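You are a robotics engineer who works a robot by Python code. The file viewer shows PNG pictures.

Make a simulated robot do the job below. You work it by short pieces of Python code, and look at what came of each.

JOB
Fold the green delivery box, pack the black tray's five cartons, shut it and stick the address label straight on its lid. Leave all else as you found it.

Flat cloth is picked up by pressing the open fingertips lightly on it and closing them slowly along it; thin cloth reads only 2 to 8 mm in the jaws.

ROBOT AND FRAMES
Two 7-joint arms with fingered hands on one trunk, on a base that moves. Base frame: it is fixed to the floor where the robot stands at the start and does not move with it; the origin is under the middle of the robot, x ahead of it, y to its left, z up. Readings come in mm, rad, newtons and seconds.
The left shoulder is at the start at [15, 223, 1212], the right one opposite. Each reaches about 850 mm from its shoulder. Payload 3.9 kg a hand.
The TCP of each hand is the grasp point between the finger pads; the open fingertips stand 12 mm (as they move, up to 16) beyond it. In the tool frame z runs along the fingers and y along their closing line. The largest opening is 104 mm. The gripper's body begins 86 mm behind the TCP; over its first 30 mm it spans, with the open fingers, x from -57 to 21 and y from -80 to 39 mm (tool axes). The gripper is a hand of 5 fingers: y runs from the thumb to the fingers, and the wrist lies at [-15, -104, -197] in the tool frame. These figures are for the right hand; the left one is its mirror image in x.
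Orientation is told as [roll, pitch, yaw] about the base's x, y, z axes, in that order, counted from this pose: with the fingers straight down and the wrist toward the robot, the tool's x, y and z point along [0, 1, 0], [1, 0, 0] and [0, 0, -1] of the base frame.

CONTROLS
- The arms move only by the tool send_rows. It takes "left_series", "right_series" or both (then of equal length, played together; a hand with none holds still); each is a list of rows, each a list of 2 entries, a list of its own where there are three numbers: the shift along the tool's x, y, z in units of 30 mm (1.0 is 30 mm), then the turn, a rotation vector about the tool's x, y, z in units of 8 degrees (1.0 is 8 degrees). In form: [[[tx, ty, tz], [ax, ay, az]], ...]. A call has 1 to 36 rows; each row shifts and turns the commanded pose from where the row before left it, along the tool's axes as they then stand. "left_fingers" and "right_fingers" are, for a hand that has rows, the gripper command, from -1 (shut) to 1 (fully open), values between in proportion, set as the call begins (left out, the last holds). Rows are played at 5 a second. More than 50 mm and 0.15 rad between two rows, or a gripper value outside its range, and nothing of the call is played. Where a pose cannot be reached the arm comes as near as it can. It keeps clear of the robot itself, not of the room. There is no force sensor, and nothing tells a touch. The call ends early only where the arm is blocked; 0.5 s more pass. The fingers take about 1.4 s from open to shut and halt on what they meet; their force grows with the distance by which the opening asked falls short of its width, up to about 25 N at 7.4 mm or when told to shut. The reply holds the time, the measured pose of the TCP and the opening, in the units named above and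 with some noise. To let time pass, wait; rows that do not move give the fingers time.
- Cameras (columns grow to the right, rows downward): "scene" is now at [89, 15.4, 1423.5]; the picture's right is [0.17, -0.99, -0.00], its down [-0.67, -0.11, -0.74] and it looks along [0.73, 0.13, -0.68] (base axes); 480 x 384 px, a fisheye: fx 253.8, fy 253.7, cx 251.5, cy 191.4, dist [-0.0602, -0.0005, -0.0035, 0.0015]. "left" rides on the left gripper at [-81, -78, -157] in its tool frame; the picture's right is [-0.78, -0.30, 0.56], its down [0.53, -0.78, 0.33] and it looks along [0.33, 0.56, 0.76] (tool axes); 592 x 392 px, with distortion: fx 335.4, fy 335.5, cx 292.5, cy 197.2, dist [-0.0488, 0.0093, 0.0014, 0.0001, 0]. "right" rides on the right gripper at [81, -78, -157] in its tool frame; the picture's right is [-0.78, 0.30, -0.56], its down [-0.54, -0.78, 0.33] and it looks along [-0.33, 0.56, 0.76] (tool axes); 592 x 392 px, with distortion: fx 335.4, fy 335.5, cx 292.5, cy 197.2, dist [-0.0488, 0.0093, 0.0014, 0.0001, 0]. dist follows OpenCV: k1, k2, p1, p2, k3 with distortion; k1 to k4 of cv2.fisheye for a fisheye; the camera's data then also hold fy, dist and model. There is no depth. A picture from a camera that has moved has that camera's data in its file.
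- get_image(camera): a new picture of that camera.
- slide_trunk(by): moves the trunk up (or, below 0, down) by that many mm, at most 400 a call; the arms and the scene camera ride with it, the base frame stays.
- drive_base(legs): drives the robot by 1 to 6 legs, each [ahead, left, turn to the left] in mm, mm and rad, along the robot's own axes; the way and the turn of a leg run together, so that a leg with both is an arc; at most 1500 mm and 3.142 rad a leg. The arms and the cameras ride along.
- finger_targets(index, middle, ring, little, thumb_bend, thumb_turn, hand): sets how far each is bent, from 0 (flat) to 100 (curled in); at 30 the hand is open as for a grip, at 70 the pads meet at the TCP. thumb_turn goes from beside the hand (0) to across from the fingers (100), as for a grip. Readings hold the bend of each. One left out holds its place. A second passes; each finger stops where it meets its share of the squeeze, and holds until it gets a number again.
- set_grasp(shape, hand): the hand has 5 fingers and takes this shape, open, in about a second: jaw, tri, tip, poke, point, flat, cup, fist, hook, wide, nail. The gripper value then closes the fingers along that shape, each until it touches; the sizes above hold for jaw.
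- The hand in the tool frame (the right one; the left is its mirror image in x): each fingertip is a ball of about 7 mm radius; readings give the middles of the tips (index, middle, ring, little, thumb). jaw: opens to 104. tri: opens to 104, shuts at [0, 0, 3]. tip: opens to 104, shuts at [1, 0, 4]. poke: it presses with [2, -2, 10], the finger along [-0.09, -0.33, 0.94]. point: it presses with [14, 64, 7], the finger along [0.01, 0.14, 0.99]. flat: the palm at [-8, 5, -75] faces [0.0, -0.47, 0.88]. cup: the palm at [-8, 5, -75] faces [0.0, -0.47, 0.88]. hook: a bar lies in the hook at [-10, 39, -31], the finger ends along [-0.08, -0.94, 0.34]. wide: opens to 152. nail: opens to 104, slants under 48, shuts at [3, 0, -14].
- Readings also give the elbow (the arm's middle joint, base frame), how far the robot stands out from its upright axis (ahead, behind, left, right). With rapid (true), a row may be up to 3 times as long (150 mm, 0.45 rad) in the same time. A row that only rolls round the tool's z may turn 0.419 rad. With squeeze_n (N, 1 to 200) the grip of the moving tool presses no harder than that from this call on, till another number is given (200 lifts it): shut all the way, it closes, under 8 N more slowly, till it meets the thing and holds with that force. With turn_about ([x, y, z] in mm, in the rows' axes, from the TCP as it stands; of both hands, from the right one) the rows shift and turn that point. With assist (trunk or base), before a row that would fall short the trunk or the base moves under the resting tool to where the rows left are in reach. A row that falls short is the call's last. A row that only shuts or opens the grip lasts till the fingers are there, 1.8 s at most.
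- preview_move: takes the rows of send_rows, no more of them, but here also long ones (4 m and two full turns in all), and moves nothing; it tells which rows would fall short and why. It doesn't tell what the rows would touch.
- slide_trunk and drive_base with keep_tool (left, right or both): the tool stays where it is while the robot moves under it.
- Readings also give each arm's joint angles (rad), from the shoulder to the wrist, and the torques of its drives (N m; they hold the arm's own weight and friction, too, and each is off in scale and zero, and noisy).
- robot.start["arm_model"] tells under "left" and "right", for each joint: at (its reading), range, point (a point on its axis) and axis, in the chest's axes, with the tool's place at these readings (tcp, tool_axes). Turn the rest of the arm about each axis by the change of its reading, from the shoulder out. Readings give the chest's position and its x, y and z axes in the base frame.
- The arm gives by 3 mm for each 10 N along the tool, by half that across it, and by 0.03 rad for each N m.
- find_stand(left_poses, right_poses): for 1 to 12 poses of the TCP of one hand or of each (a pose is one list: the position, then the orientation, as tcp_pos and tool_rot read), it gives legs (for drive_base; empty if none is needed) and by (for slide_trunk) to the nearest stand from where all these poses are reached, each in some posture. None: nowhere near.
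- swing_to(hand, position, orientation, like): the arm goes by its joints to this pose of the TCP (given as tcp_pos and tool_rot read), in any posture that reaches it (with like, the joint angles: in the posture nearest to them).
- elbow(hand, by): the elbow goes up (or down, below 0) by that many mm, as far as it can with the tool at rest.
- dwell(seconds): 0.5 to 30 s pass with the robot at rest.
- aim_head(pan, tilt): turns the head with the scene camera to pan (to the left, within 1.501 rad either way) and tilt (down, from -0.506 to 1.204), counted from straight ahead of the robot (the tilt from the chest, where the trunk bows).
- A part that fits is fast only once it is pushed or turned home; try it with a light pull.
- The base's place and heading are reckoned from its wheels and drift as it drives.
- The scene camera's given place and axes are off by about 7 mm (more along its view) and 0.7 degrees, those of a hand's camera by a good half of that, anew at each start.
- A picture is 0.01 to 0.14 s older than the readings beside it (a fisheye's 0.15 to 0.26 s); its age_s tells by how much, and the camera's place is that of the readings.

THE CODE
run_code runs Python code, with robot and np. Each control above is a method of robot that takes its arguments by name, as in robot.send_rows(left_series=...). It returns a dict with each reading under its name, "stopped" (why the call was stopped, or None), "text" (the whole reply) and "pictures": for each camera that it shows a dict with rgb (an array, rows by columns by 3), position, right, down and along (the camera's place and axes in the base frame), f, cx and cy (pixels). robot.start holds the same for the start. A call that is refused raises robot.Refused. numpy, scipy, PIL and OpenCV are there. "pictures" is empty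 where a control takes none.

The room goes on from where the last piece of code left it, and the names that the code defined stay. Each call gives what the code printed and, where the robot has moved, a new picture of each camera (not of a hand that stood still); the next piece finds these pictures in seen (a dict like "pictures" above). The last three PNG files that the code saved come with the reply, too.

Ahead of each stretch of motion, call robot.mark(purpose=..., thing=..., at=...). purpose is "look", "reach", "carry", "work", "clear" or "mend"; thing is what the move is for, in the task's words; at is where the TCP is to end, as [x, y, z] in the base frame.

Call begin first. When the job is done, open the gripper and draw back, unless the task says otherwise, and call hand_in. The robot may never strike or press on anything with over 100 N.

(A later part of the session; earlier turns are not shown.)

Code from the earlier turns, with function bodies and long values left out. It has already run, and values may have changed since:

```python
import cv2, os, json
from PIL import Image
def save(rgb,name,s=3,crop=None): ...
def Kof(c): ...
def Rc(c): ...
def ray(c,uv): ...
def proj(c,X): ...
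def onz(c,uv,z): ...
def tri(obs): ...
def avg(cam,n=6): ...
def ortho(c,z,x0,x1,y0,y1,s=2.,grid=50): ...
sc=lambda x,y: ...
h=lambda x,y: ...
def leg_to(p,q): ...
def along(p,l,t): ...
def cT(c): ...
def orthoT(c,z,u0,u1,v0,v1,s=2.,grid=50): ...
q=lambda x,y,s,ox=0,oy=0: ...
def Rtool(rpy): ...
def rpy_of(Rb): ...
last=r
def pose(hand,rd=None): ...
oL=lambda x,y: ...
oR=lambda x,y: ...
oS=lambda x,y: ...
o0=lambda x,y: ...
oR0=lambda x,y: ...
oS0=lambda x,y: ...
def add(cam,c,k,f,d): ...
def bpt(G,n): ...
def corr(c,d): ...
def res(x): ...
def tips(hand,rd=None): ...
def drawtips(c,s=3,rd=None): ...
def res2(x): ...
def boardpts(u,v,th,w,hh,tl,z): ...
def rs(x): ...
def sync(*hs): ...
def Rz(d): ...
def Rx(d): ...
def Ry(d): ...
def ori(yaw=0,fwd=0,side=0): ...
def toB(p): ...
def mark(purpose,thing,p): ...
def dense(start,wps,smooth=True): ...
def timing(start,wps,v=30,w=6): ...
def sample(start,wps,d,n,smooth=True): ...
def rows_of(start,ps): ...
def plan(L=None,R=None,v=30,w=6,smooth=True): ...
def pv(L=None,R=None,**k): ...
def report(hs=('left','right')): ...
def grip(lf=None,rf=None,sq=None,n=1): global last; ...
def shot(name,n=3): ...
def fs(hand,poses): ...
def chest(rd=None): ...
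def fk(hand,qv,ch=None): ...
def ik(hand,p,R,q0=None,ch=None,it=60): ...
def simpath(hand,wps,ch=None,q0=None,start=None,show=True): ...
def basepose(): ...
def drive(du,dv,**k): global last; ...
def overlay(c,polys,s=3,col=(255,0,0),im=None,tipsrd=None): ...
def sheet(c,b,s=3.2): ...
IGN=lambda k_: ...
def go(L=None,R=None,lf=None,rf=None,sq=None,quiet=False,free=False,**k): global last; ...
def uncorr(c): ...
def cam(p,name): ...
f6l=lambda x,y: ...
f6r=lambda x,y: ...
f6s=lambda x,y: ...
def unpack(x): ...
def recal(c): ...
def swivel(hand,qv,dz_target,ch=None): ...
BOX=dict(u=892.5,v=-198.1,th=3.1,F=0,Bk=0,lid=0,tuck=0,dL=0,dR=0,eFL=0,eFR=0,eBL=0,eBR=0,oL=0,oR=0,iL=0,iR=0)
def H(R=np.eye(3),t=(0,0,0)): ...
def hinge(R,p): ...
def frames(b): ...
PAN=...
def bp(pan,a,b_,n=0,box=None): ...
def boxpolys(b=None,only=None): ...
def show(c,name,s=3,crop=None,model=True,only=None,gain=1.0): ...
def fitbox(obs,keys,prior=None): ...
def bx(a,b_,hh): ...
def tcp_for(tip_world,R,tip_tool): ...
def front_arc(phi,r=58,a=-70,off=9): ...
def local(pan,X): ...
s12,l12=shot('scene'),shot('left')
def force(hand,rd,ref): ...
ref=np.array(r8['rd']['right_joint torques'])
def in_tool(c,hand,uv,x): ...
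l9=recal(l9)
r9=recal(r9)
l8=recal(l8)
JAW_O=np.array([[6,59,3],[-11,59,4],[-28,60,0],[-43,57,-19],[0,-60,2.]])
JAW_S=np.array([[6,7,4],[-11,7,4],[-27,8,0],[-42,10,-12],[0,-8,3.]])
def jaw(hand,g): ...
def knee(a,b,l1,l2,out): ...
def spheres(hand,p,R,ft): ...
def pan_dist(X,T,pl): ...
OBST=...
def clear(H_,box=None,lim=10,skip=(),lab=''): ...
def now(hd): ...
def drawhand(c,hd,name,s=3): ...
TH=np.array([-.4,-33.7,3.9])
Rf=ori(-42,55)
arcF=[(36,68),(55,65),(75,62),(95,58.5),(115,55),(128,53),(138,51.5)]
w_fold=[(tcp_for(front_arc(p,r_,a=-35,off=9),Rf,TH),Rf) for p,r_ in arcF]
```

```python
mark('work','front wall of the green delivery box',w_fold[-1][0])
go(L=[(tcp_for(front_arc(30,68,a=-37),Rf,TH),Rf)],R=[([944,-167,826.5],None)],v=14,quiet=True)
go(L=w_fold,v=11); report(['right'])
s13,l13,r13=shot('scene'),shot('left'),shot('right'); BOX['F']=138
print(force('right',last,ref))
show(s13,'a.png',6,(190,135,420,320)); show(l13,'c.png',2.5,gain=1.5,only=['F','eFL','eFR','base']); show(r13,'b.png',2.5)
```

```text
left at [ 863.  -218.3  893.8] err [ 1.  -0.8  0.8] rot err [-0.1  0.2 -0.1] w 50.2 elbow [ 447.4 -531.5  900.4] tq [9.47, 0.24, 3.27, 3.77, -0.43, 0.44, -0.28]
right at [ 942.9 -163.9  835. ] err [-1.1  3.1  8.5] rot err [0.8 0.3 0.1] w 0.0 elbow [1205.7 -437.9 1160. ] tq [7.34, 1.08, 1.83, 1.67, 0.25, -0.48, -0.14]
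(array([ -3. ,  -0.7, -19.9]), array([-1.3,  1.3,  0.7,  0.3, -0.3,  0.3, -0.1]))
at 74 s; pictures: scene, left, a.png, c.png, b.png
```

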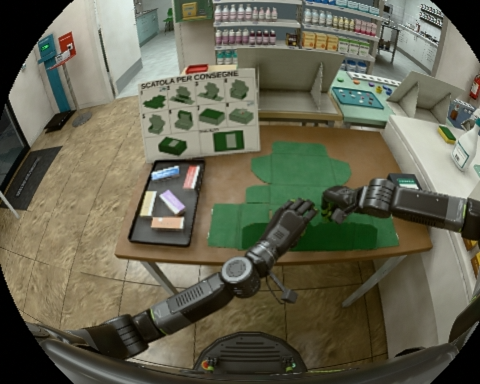

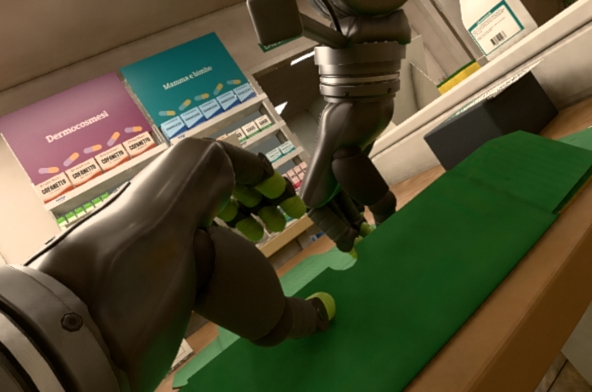

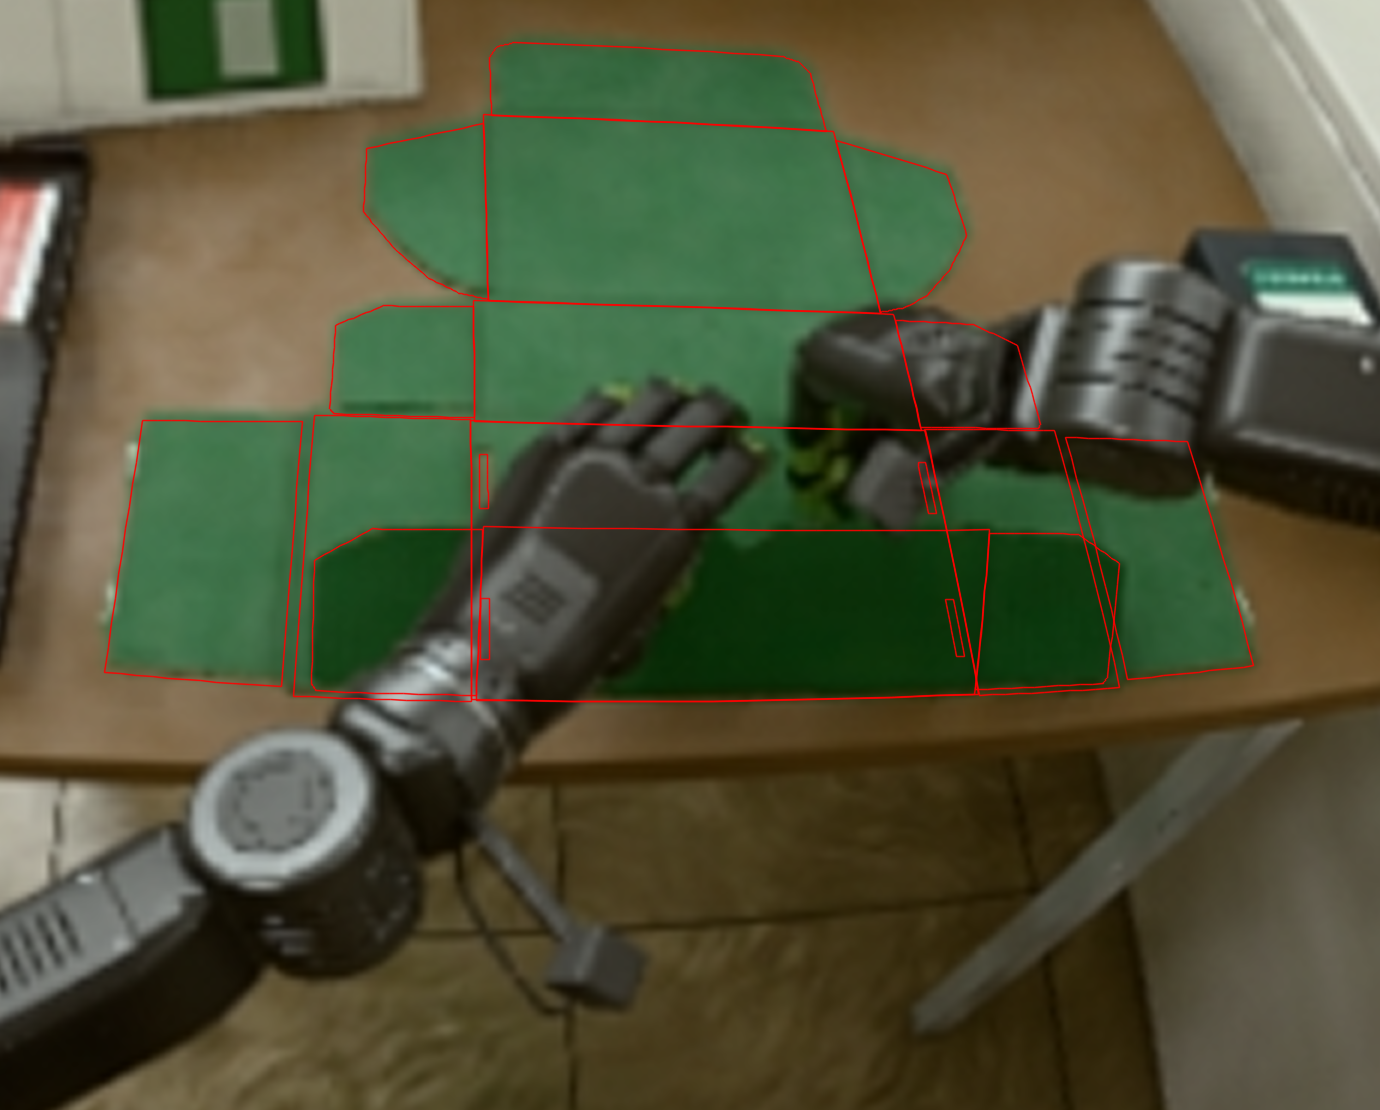

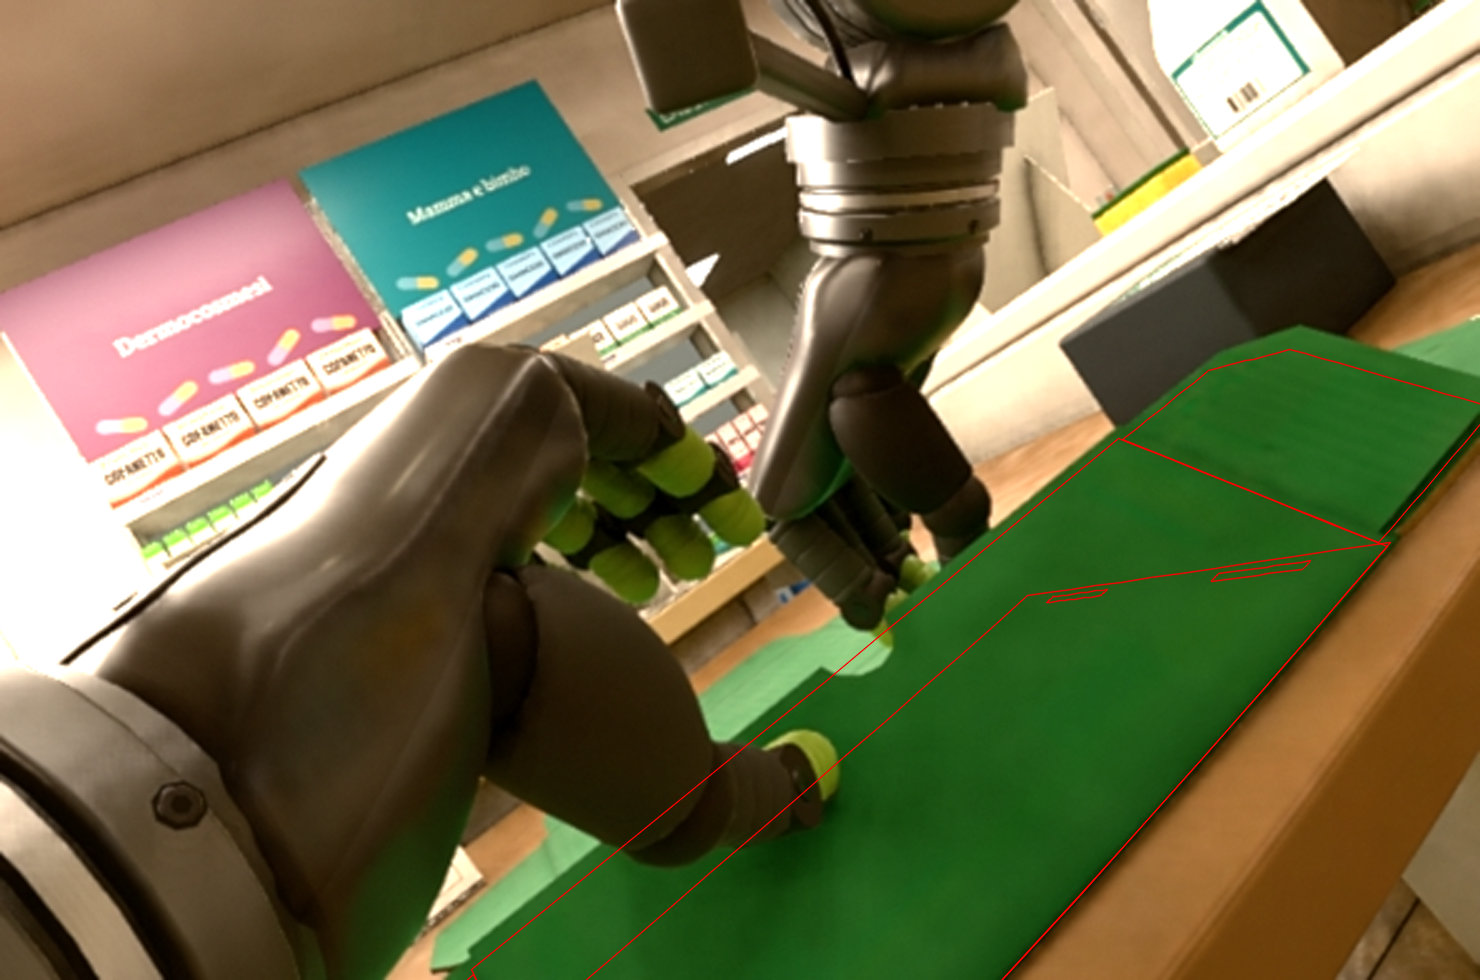

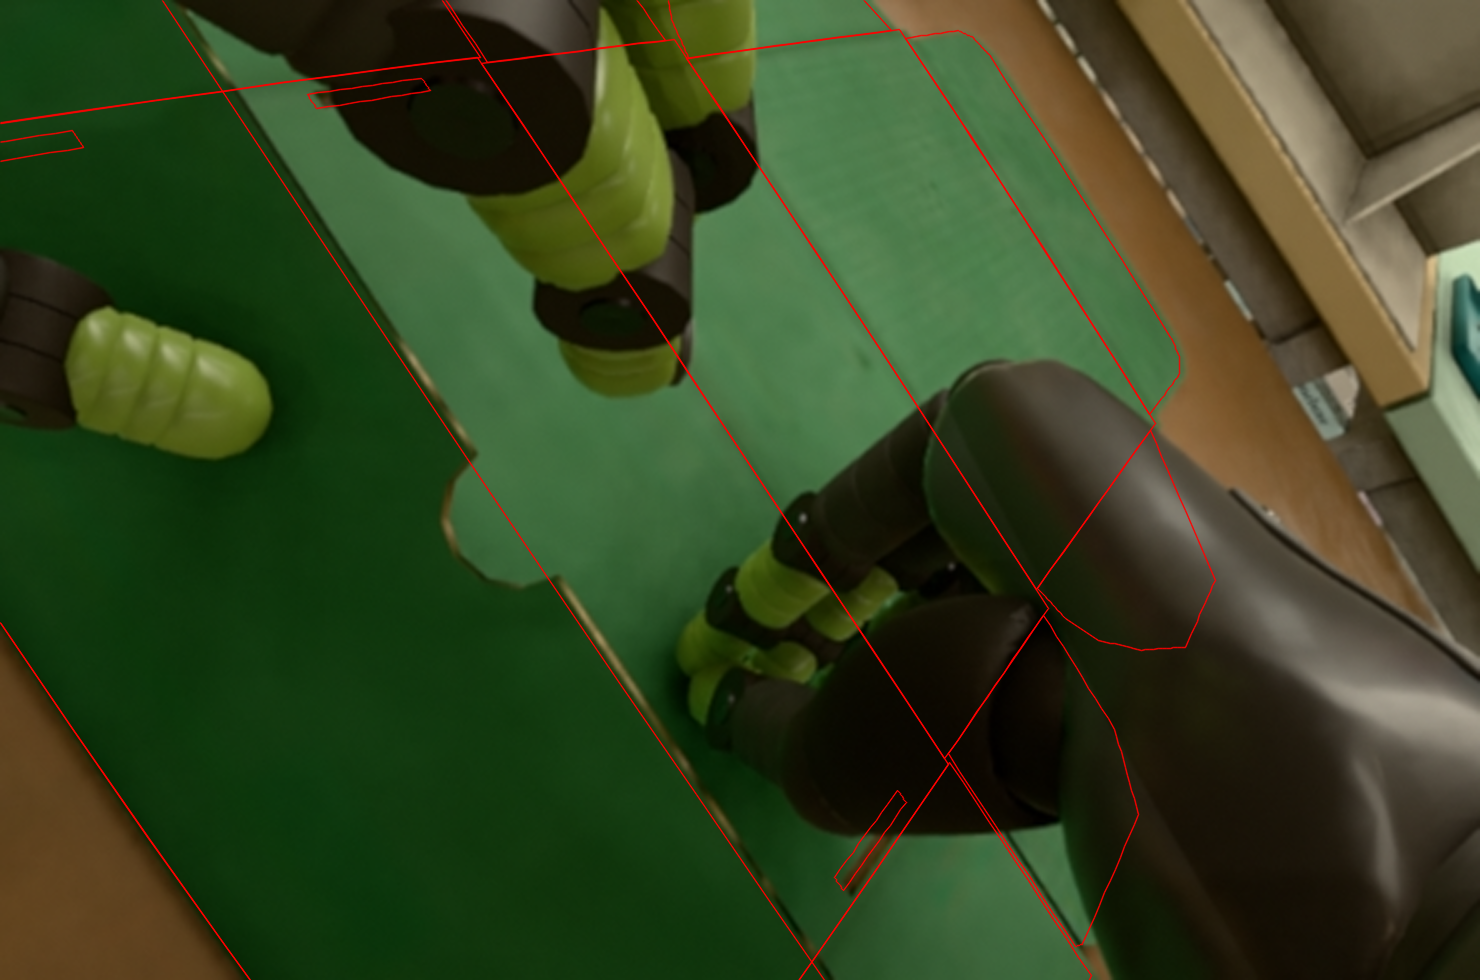

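```python
w=[(tcp_for(front_arc(p,r_,a=-35,off=9),Rf,TH),Rf) for p,r_ in[(115,55),(95,58.5),(75,62),(58,65)]]
mark('clear','front wall of the green delivery box',w[-1][0])
go(L=w,v=15)
s14,l14,r14=shot('scene'),shot('left'),shot('right'); BOX['F']=80
show(s14,'a.png',6,(190,135,420,320)); show(l14,'c.png',2.5,gain=1.5,only=['F','eFL','eFR','base']); show(r14,'b.png',2.5)
```

```text
left at [ 858.3 -292.6  903.4] err [-0.8 -0.9  1.2] rot err [0.1 0.3 0. ] w 52.5 elbow [ 430.8 -582.3  893.2] tq [5.45, -1.09, 1.57, 6.16, -0.47, -0.55, 0.09]
at 75 s; pictures: scene, left, a.png, c.png, b.png
```

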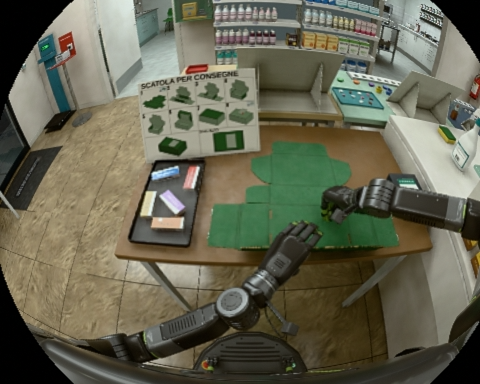

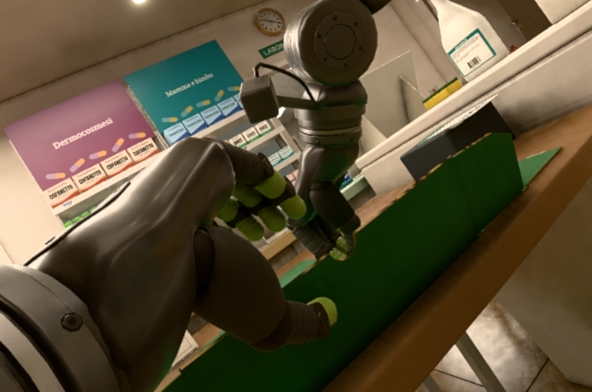

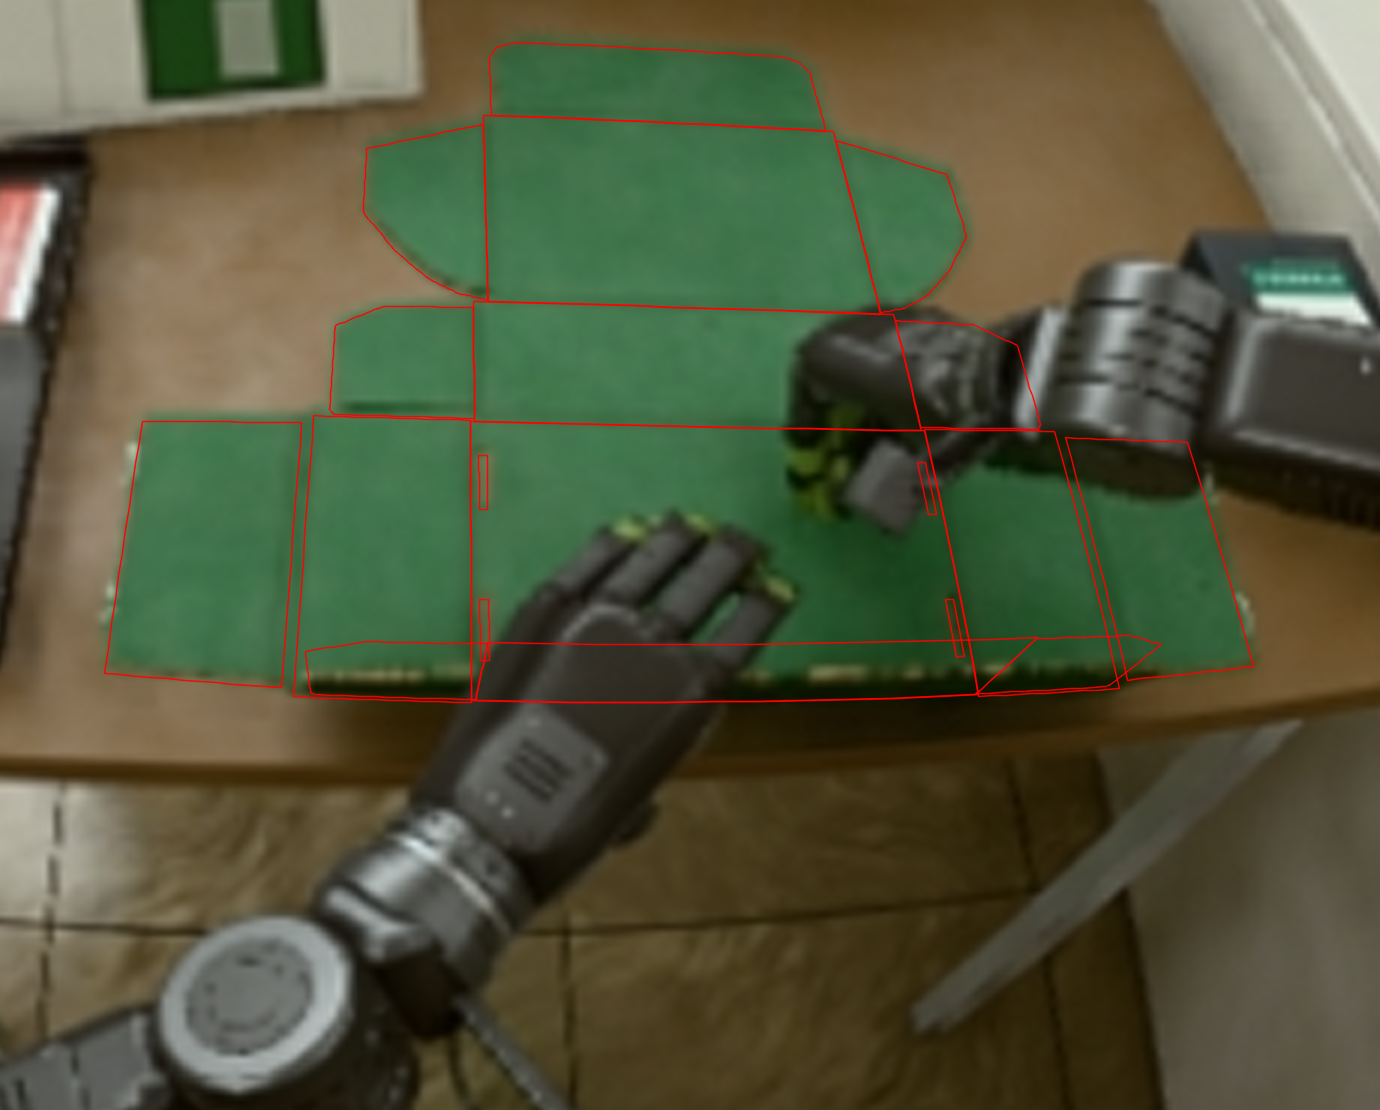

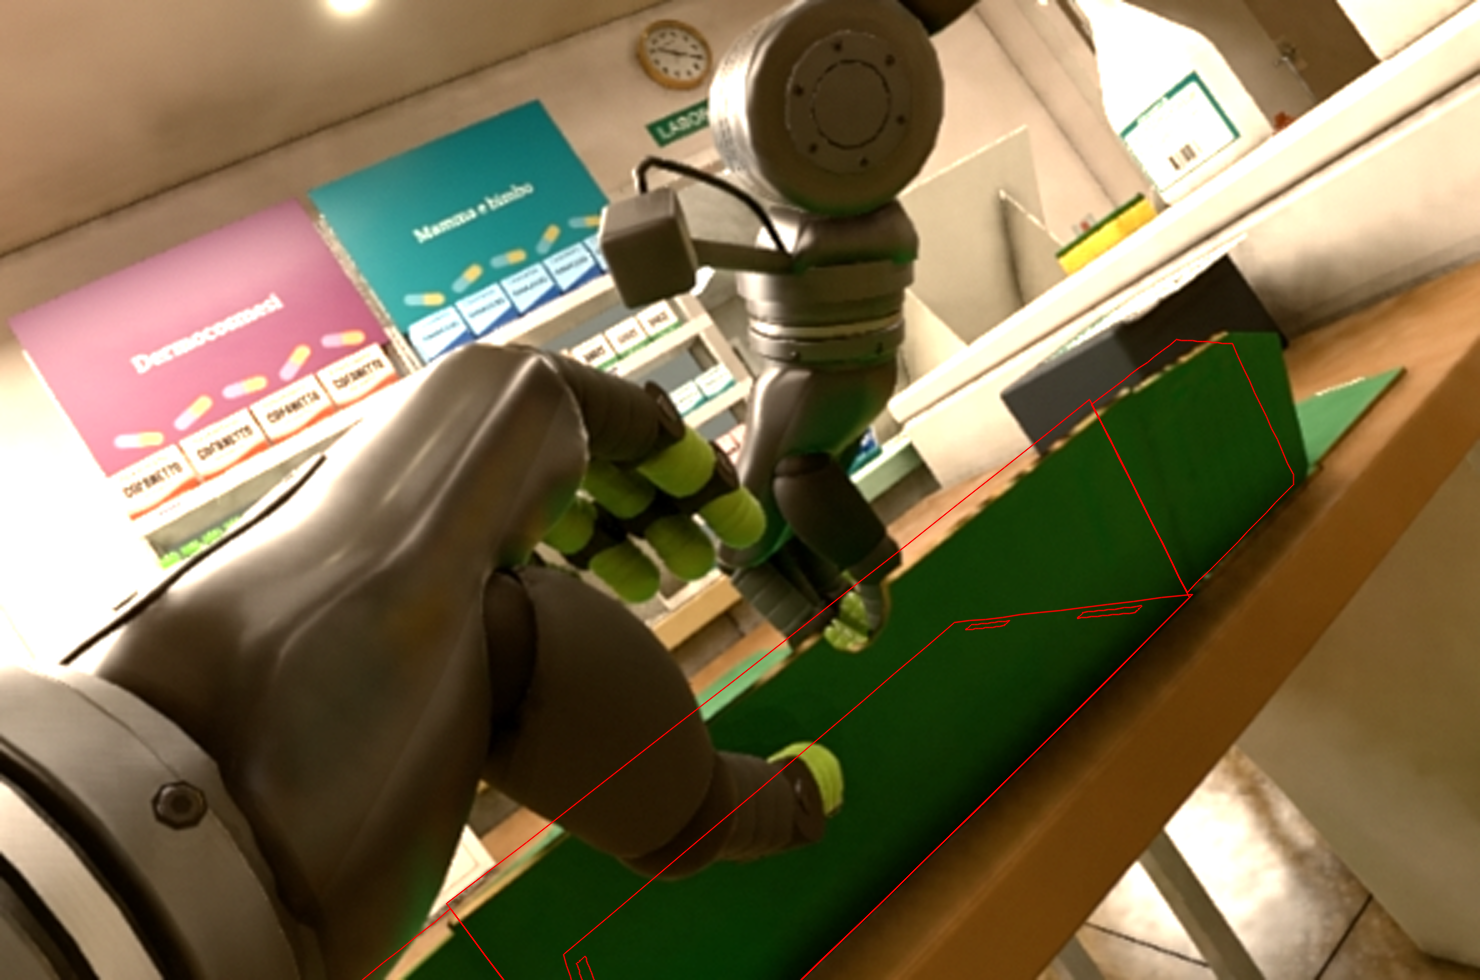

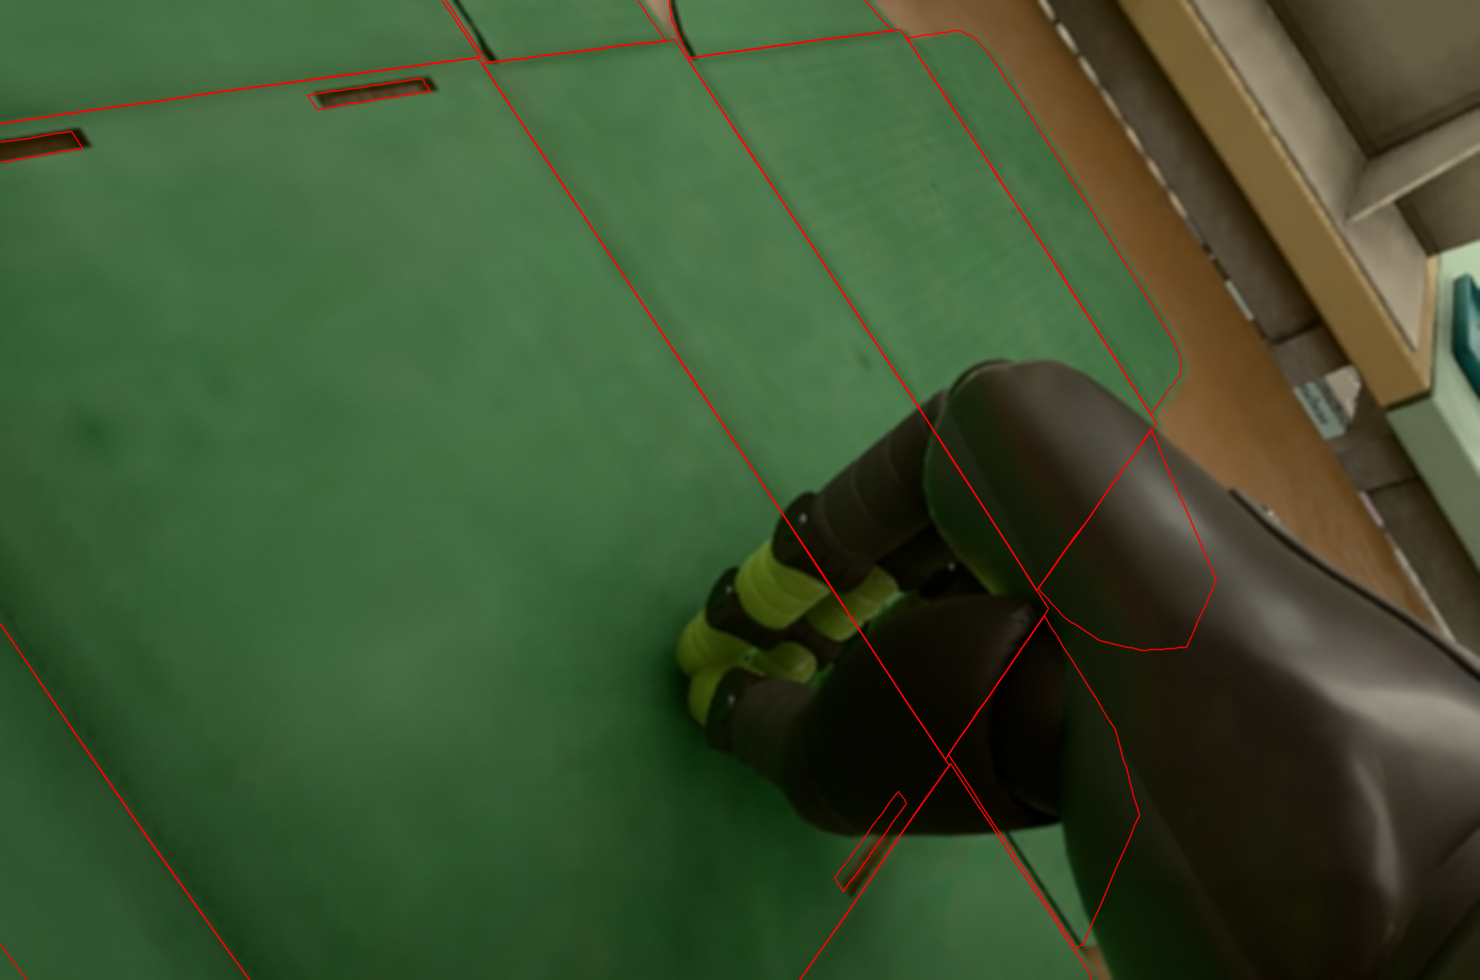

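```python
fitbox([(l14,'eFR',186.5,-136.5,h(1279,334)),(l14,'eFR',162,-150.5,h(1226,332)),(l14,'F',-12,-152,h(792,655)),(l14,'F',12,-152,h(888,582))],['F'])
print('thumb in wall frame',local('F',tips('left')[4]),[local('F',t).round() for t in tips('left')[:4]])
```

```text
{'F': 68.9} res [-5.7 -0.  -4.1 -1.1 11.3 -3.9  0.4  3.1]
thumb in wall frame [ -37.6 -140.5  -22.2] [array([  -7., -181.,   22.]), array([ -20., -177.,   32.]), array([ -33., -177.,   41.]), array([ -52., -184.,   45.])]
at 75 s; pictures: none, as the robot has not moved
```

```python
Rf2=ori(-42,48)
arcF=[(70,66,Rf),(95,62,Rf),(115,59,Rf),(136,56,Rf),(152,54,Rf2),(168,52,Rf2)]
w_fold=[(tcp_for(front_arc(p,r_,a=-40,off=9),R_,TH),R_) for p,r_,R_ in arcF]
for (p,r_,_),w_ in zip(arcF,w_fold): clear({'left':(*w_,last['left_fingertips']),'right':now('right')},dict(BOX,F=p),skip=('base',),lab=p)
mark('work','front wall of the green delivery box',w_fold[-1][0])
go(L=w_fold,v=14)
s15,l15,r15=shot('scene',1),shot('left',1),shot('right',1); BOX['F']=168
last=robot.dwell(seconds=3); report()
go(L=[(tcp_for(front_arc(p,r_,a=-40,off=9),R_,TH),R_) for p,r_,R_ in[(150,54,Rf2),(120,58,Rf2),(95,62,Rf2),(68,66,Rf2)]],v=16)
show(r15,'b.png',2.5)
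s16,l16=shot('scene'),shot('left'); BOX['F']=88
show(s16,'a.png',6,(190,135,420,320)); show(l16,'c.png',2.5,gain=1.5,only=['F','eFL','eFR','base'])
```

```text
70 l.Ttip-F 1; r.Mtip-table 4; l.Ip-r.cam 19
95 l.Ttip-F 1; r.Mtip-table 4; l.Ip-r.cam 18
115 l.Ttip-F 1; r.Mtip-table 4; l.Ip-r.cam 28
136 l.Ttip-F 1; r.Mtip-table 4
152 l.Ttip-F 1; r.Td-F 8; r.Mtip-table 4
168 l.Ttip-F 1; r.Mtip-table 4
left at [ 857.5 -205.   879.7] err [-2.6 -7.1 10.4] rot err [-0.2  0.2  0. ] w 48.2 elbow [ 430.  -483.9  922.4] tq [7.44, 4.3, 2.81, -4.32, 0.11, 1.71, -0.41]
left at [ 858.5 -201.4  877.8] err [-1.5 -3.5  8.5] rot err [0.1 0.1 0.1] w 56.3 elbow [ 432.6 -485.5  919.9] tq [5.18, 3.47, 1.7, -2.63, 0.2, 1.2, -0.29]
right at [ 942.8 -163.3  834.8] err [-1.2  3.7  8.3] rot err [ 0.8  0.3 -0.1] w 0.0 elbow [1201.9 -436.9 1158. ] tq [7.67, 1.24, 1.73, 2.98, 0.62, -0.33, -0.13]
left at [ 857.  -278.9  906. ] err [ 0.1  1.  -1.5] rot err [-0.   0.4  0.1] w 52.9 elbow [ 415.3 -518.   914.8] tq [8.08, -0.5, 2.98, 5.22, -0.64, -0.68, 0.06]
at 83 s; pictures: scene, left, b.png, a.png, c.png
```

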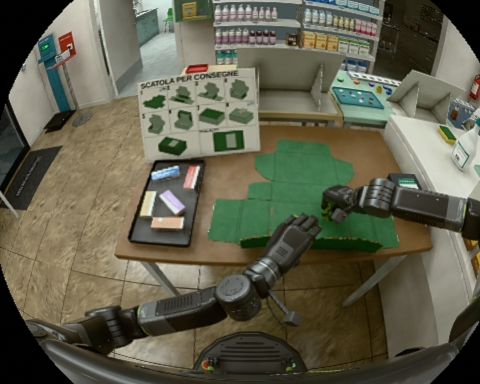

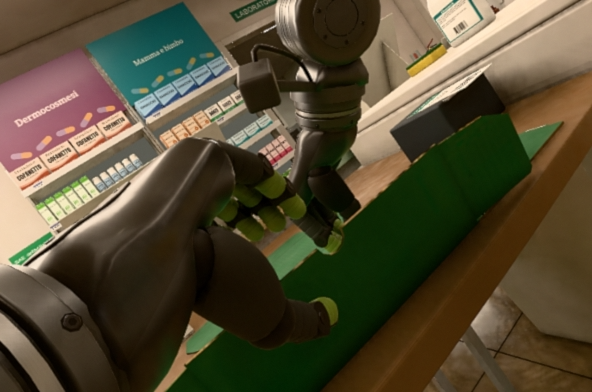

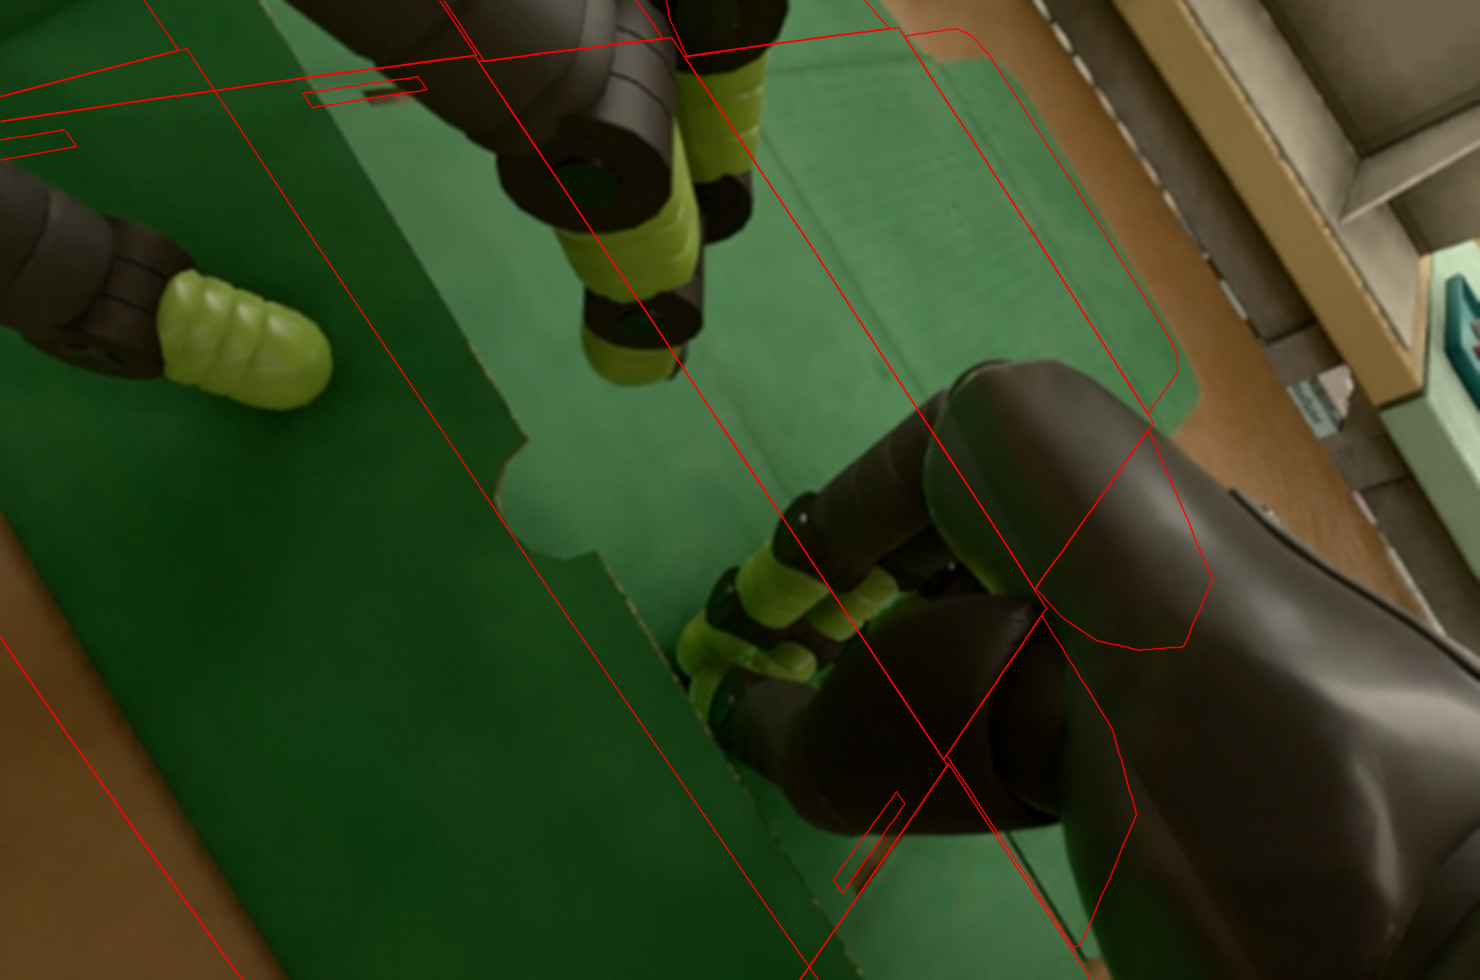

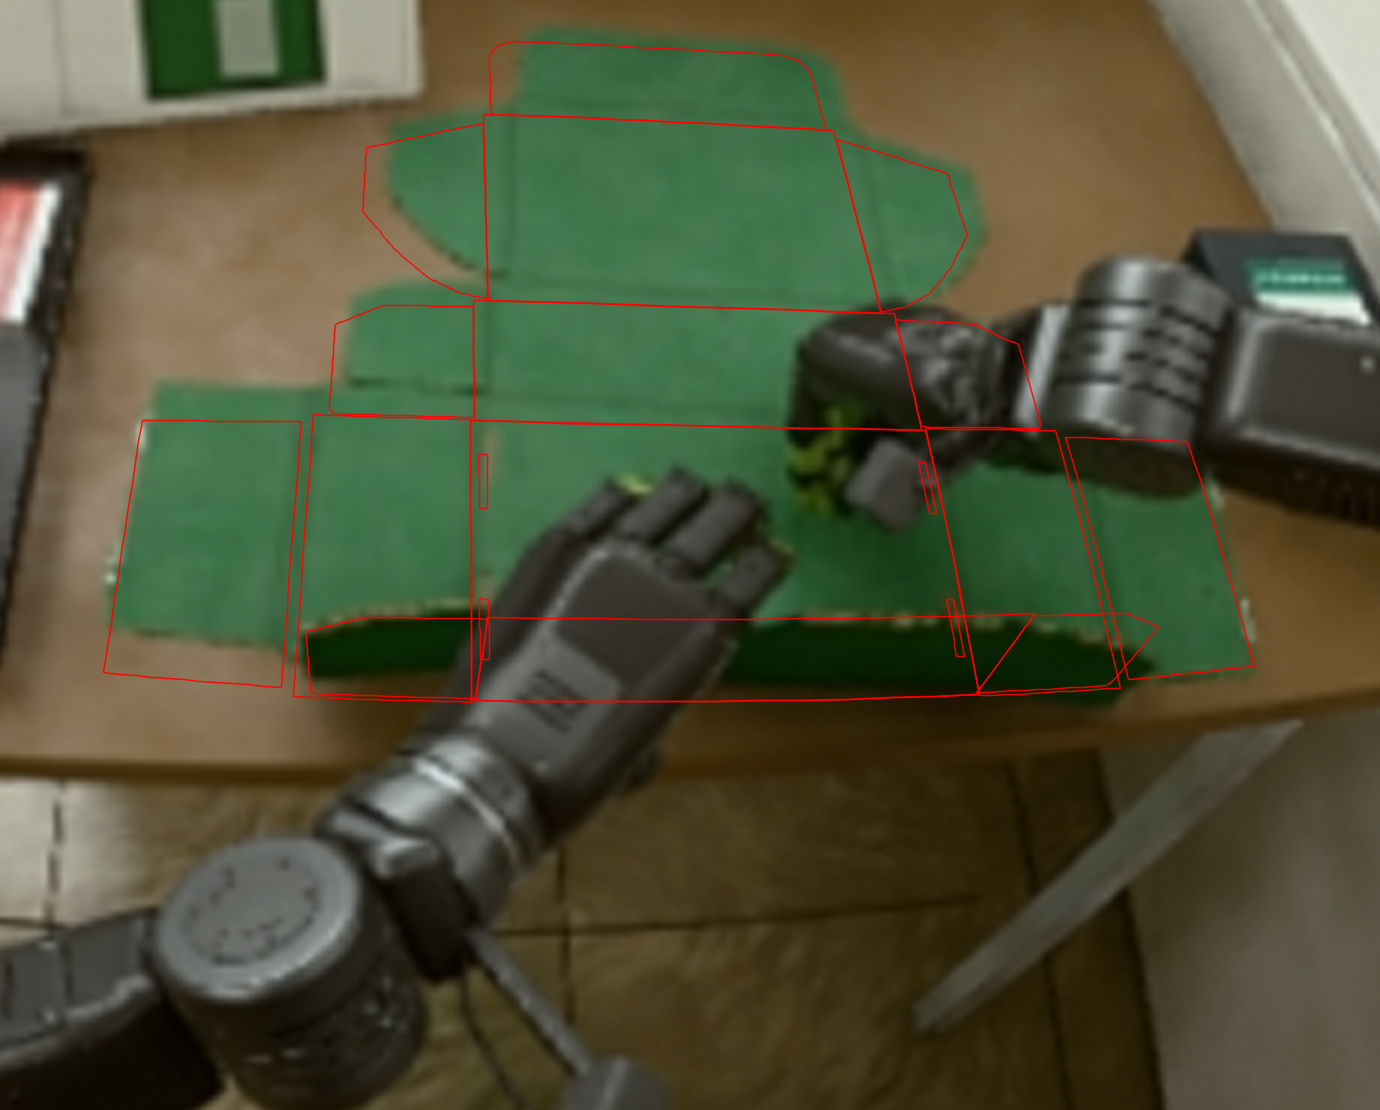

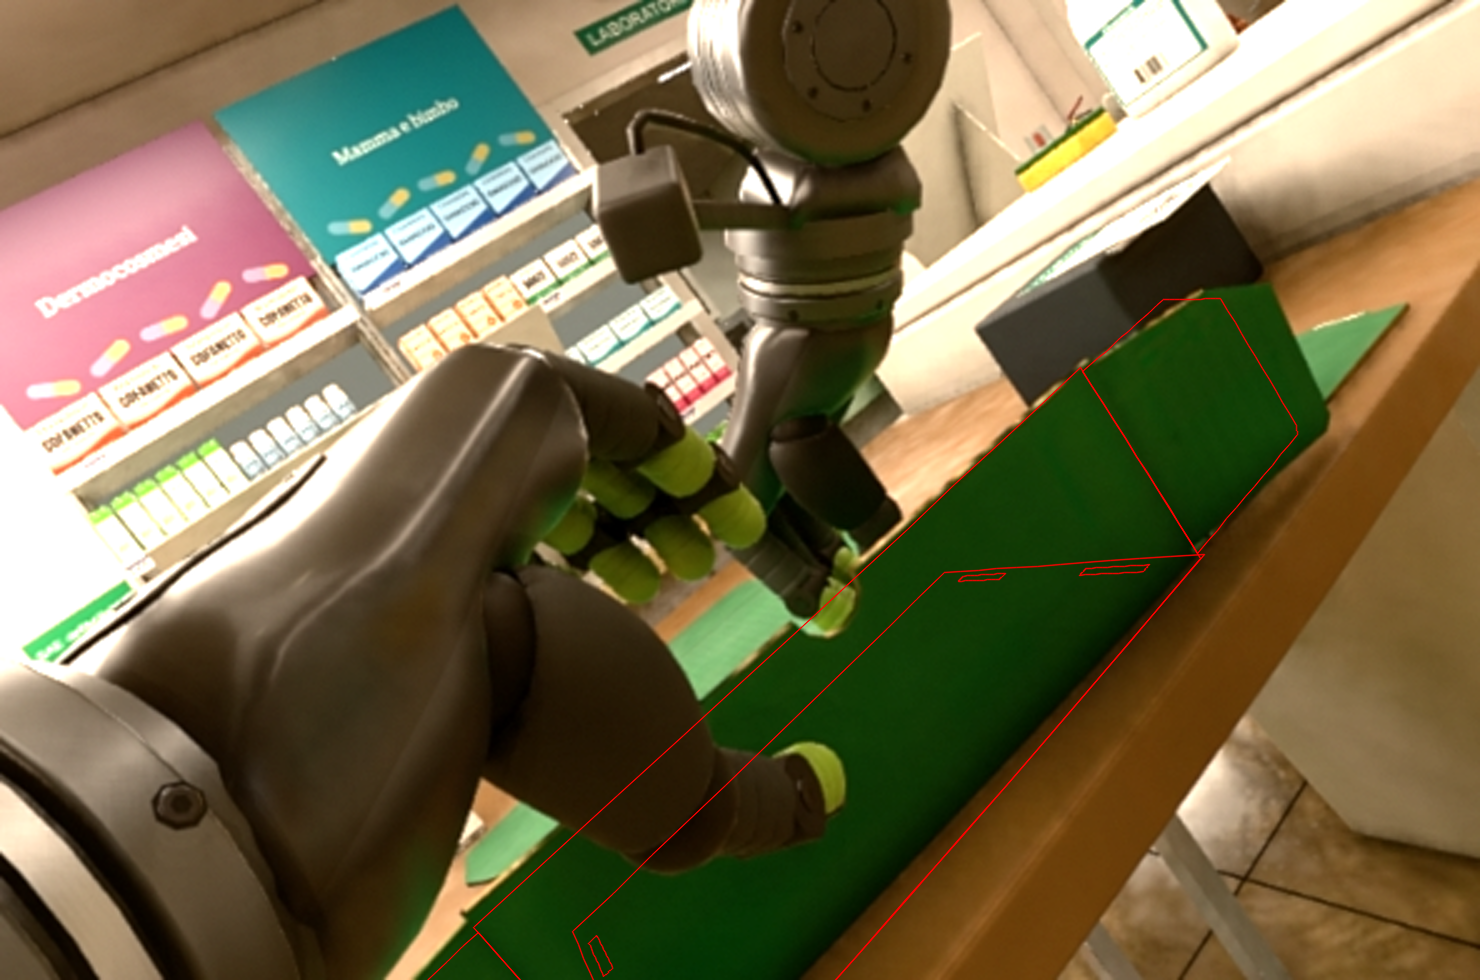

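```python
r16=shot('right')
show(r16,'b.png',2.5,model=False); show(l15,'c.png',2.5,gain=1.5,model=False); show(s15,'a.png',6,(190,135,420,320),model=False)
```

```text
at 83 s; pictures: b.png, c.png, a.png
```

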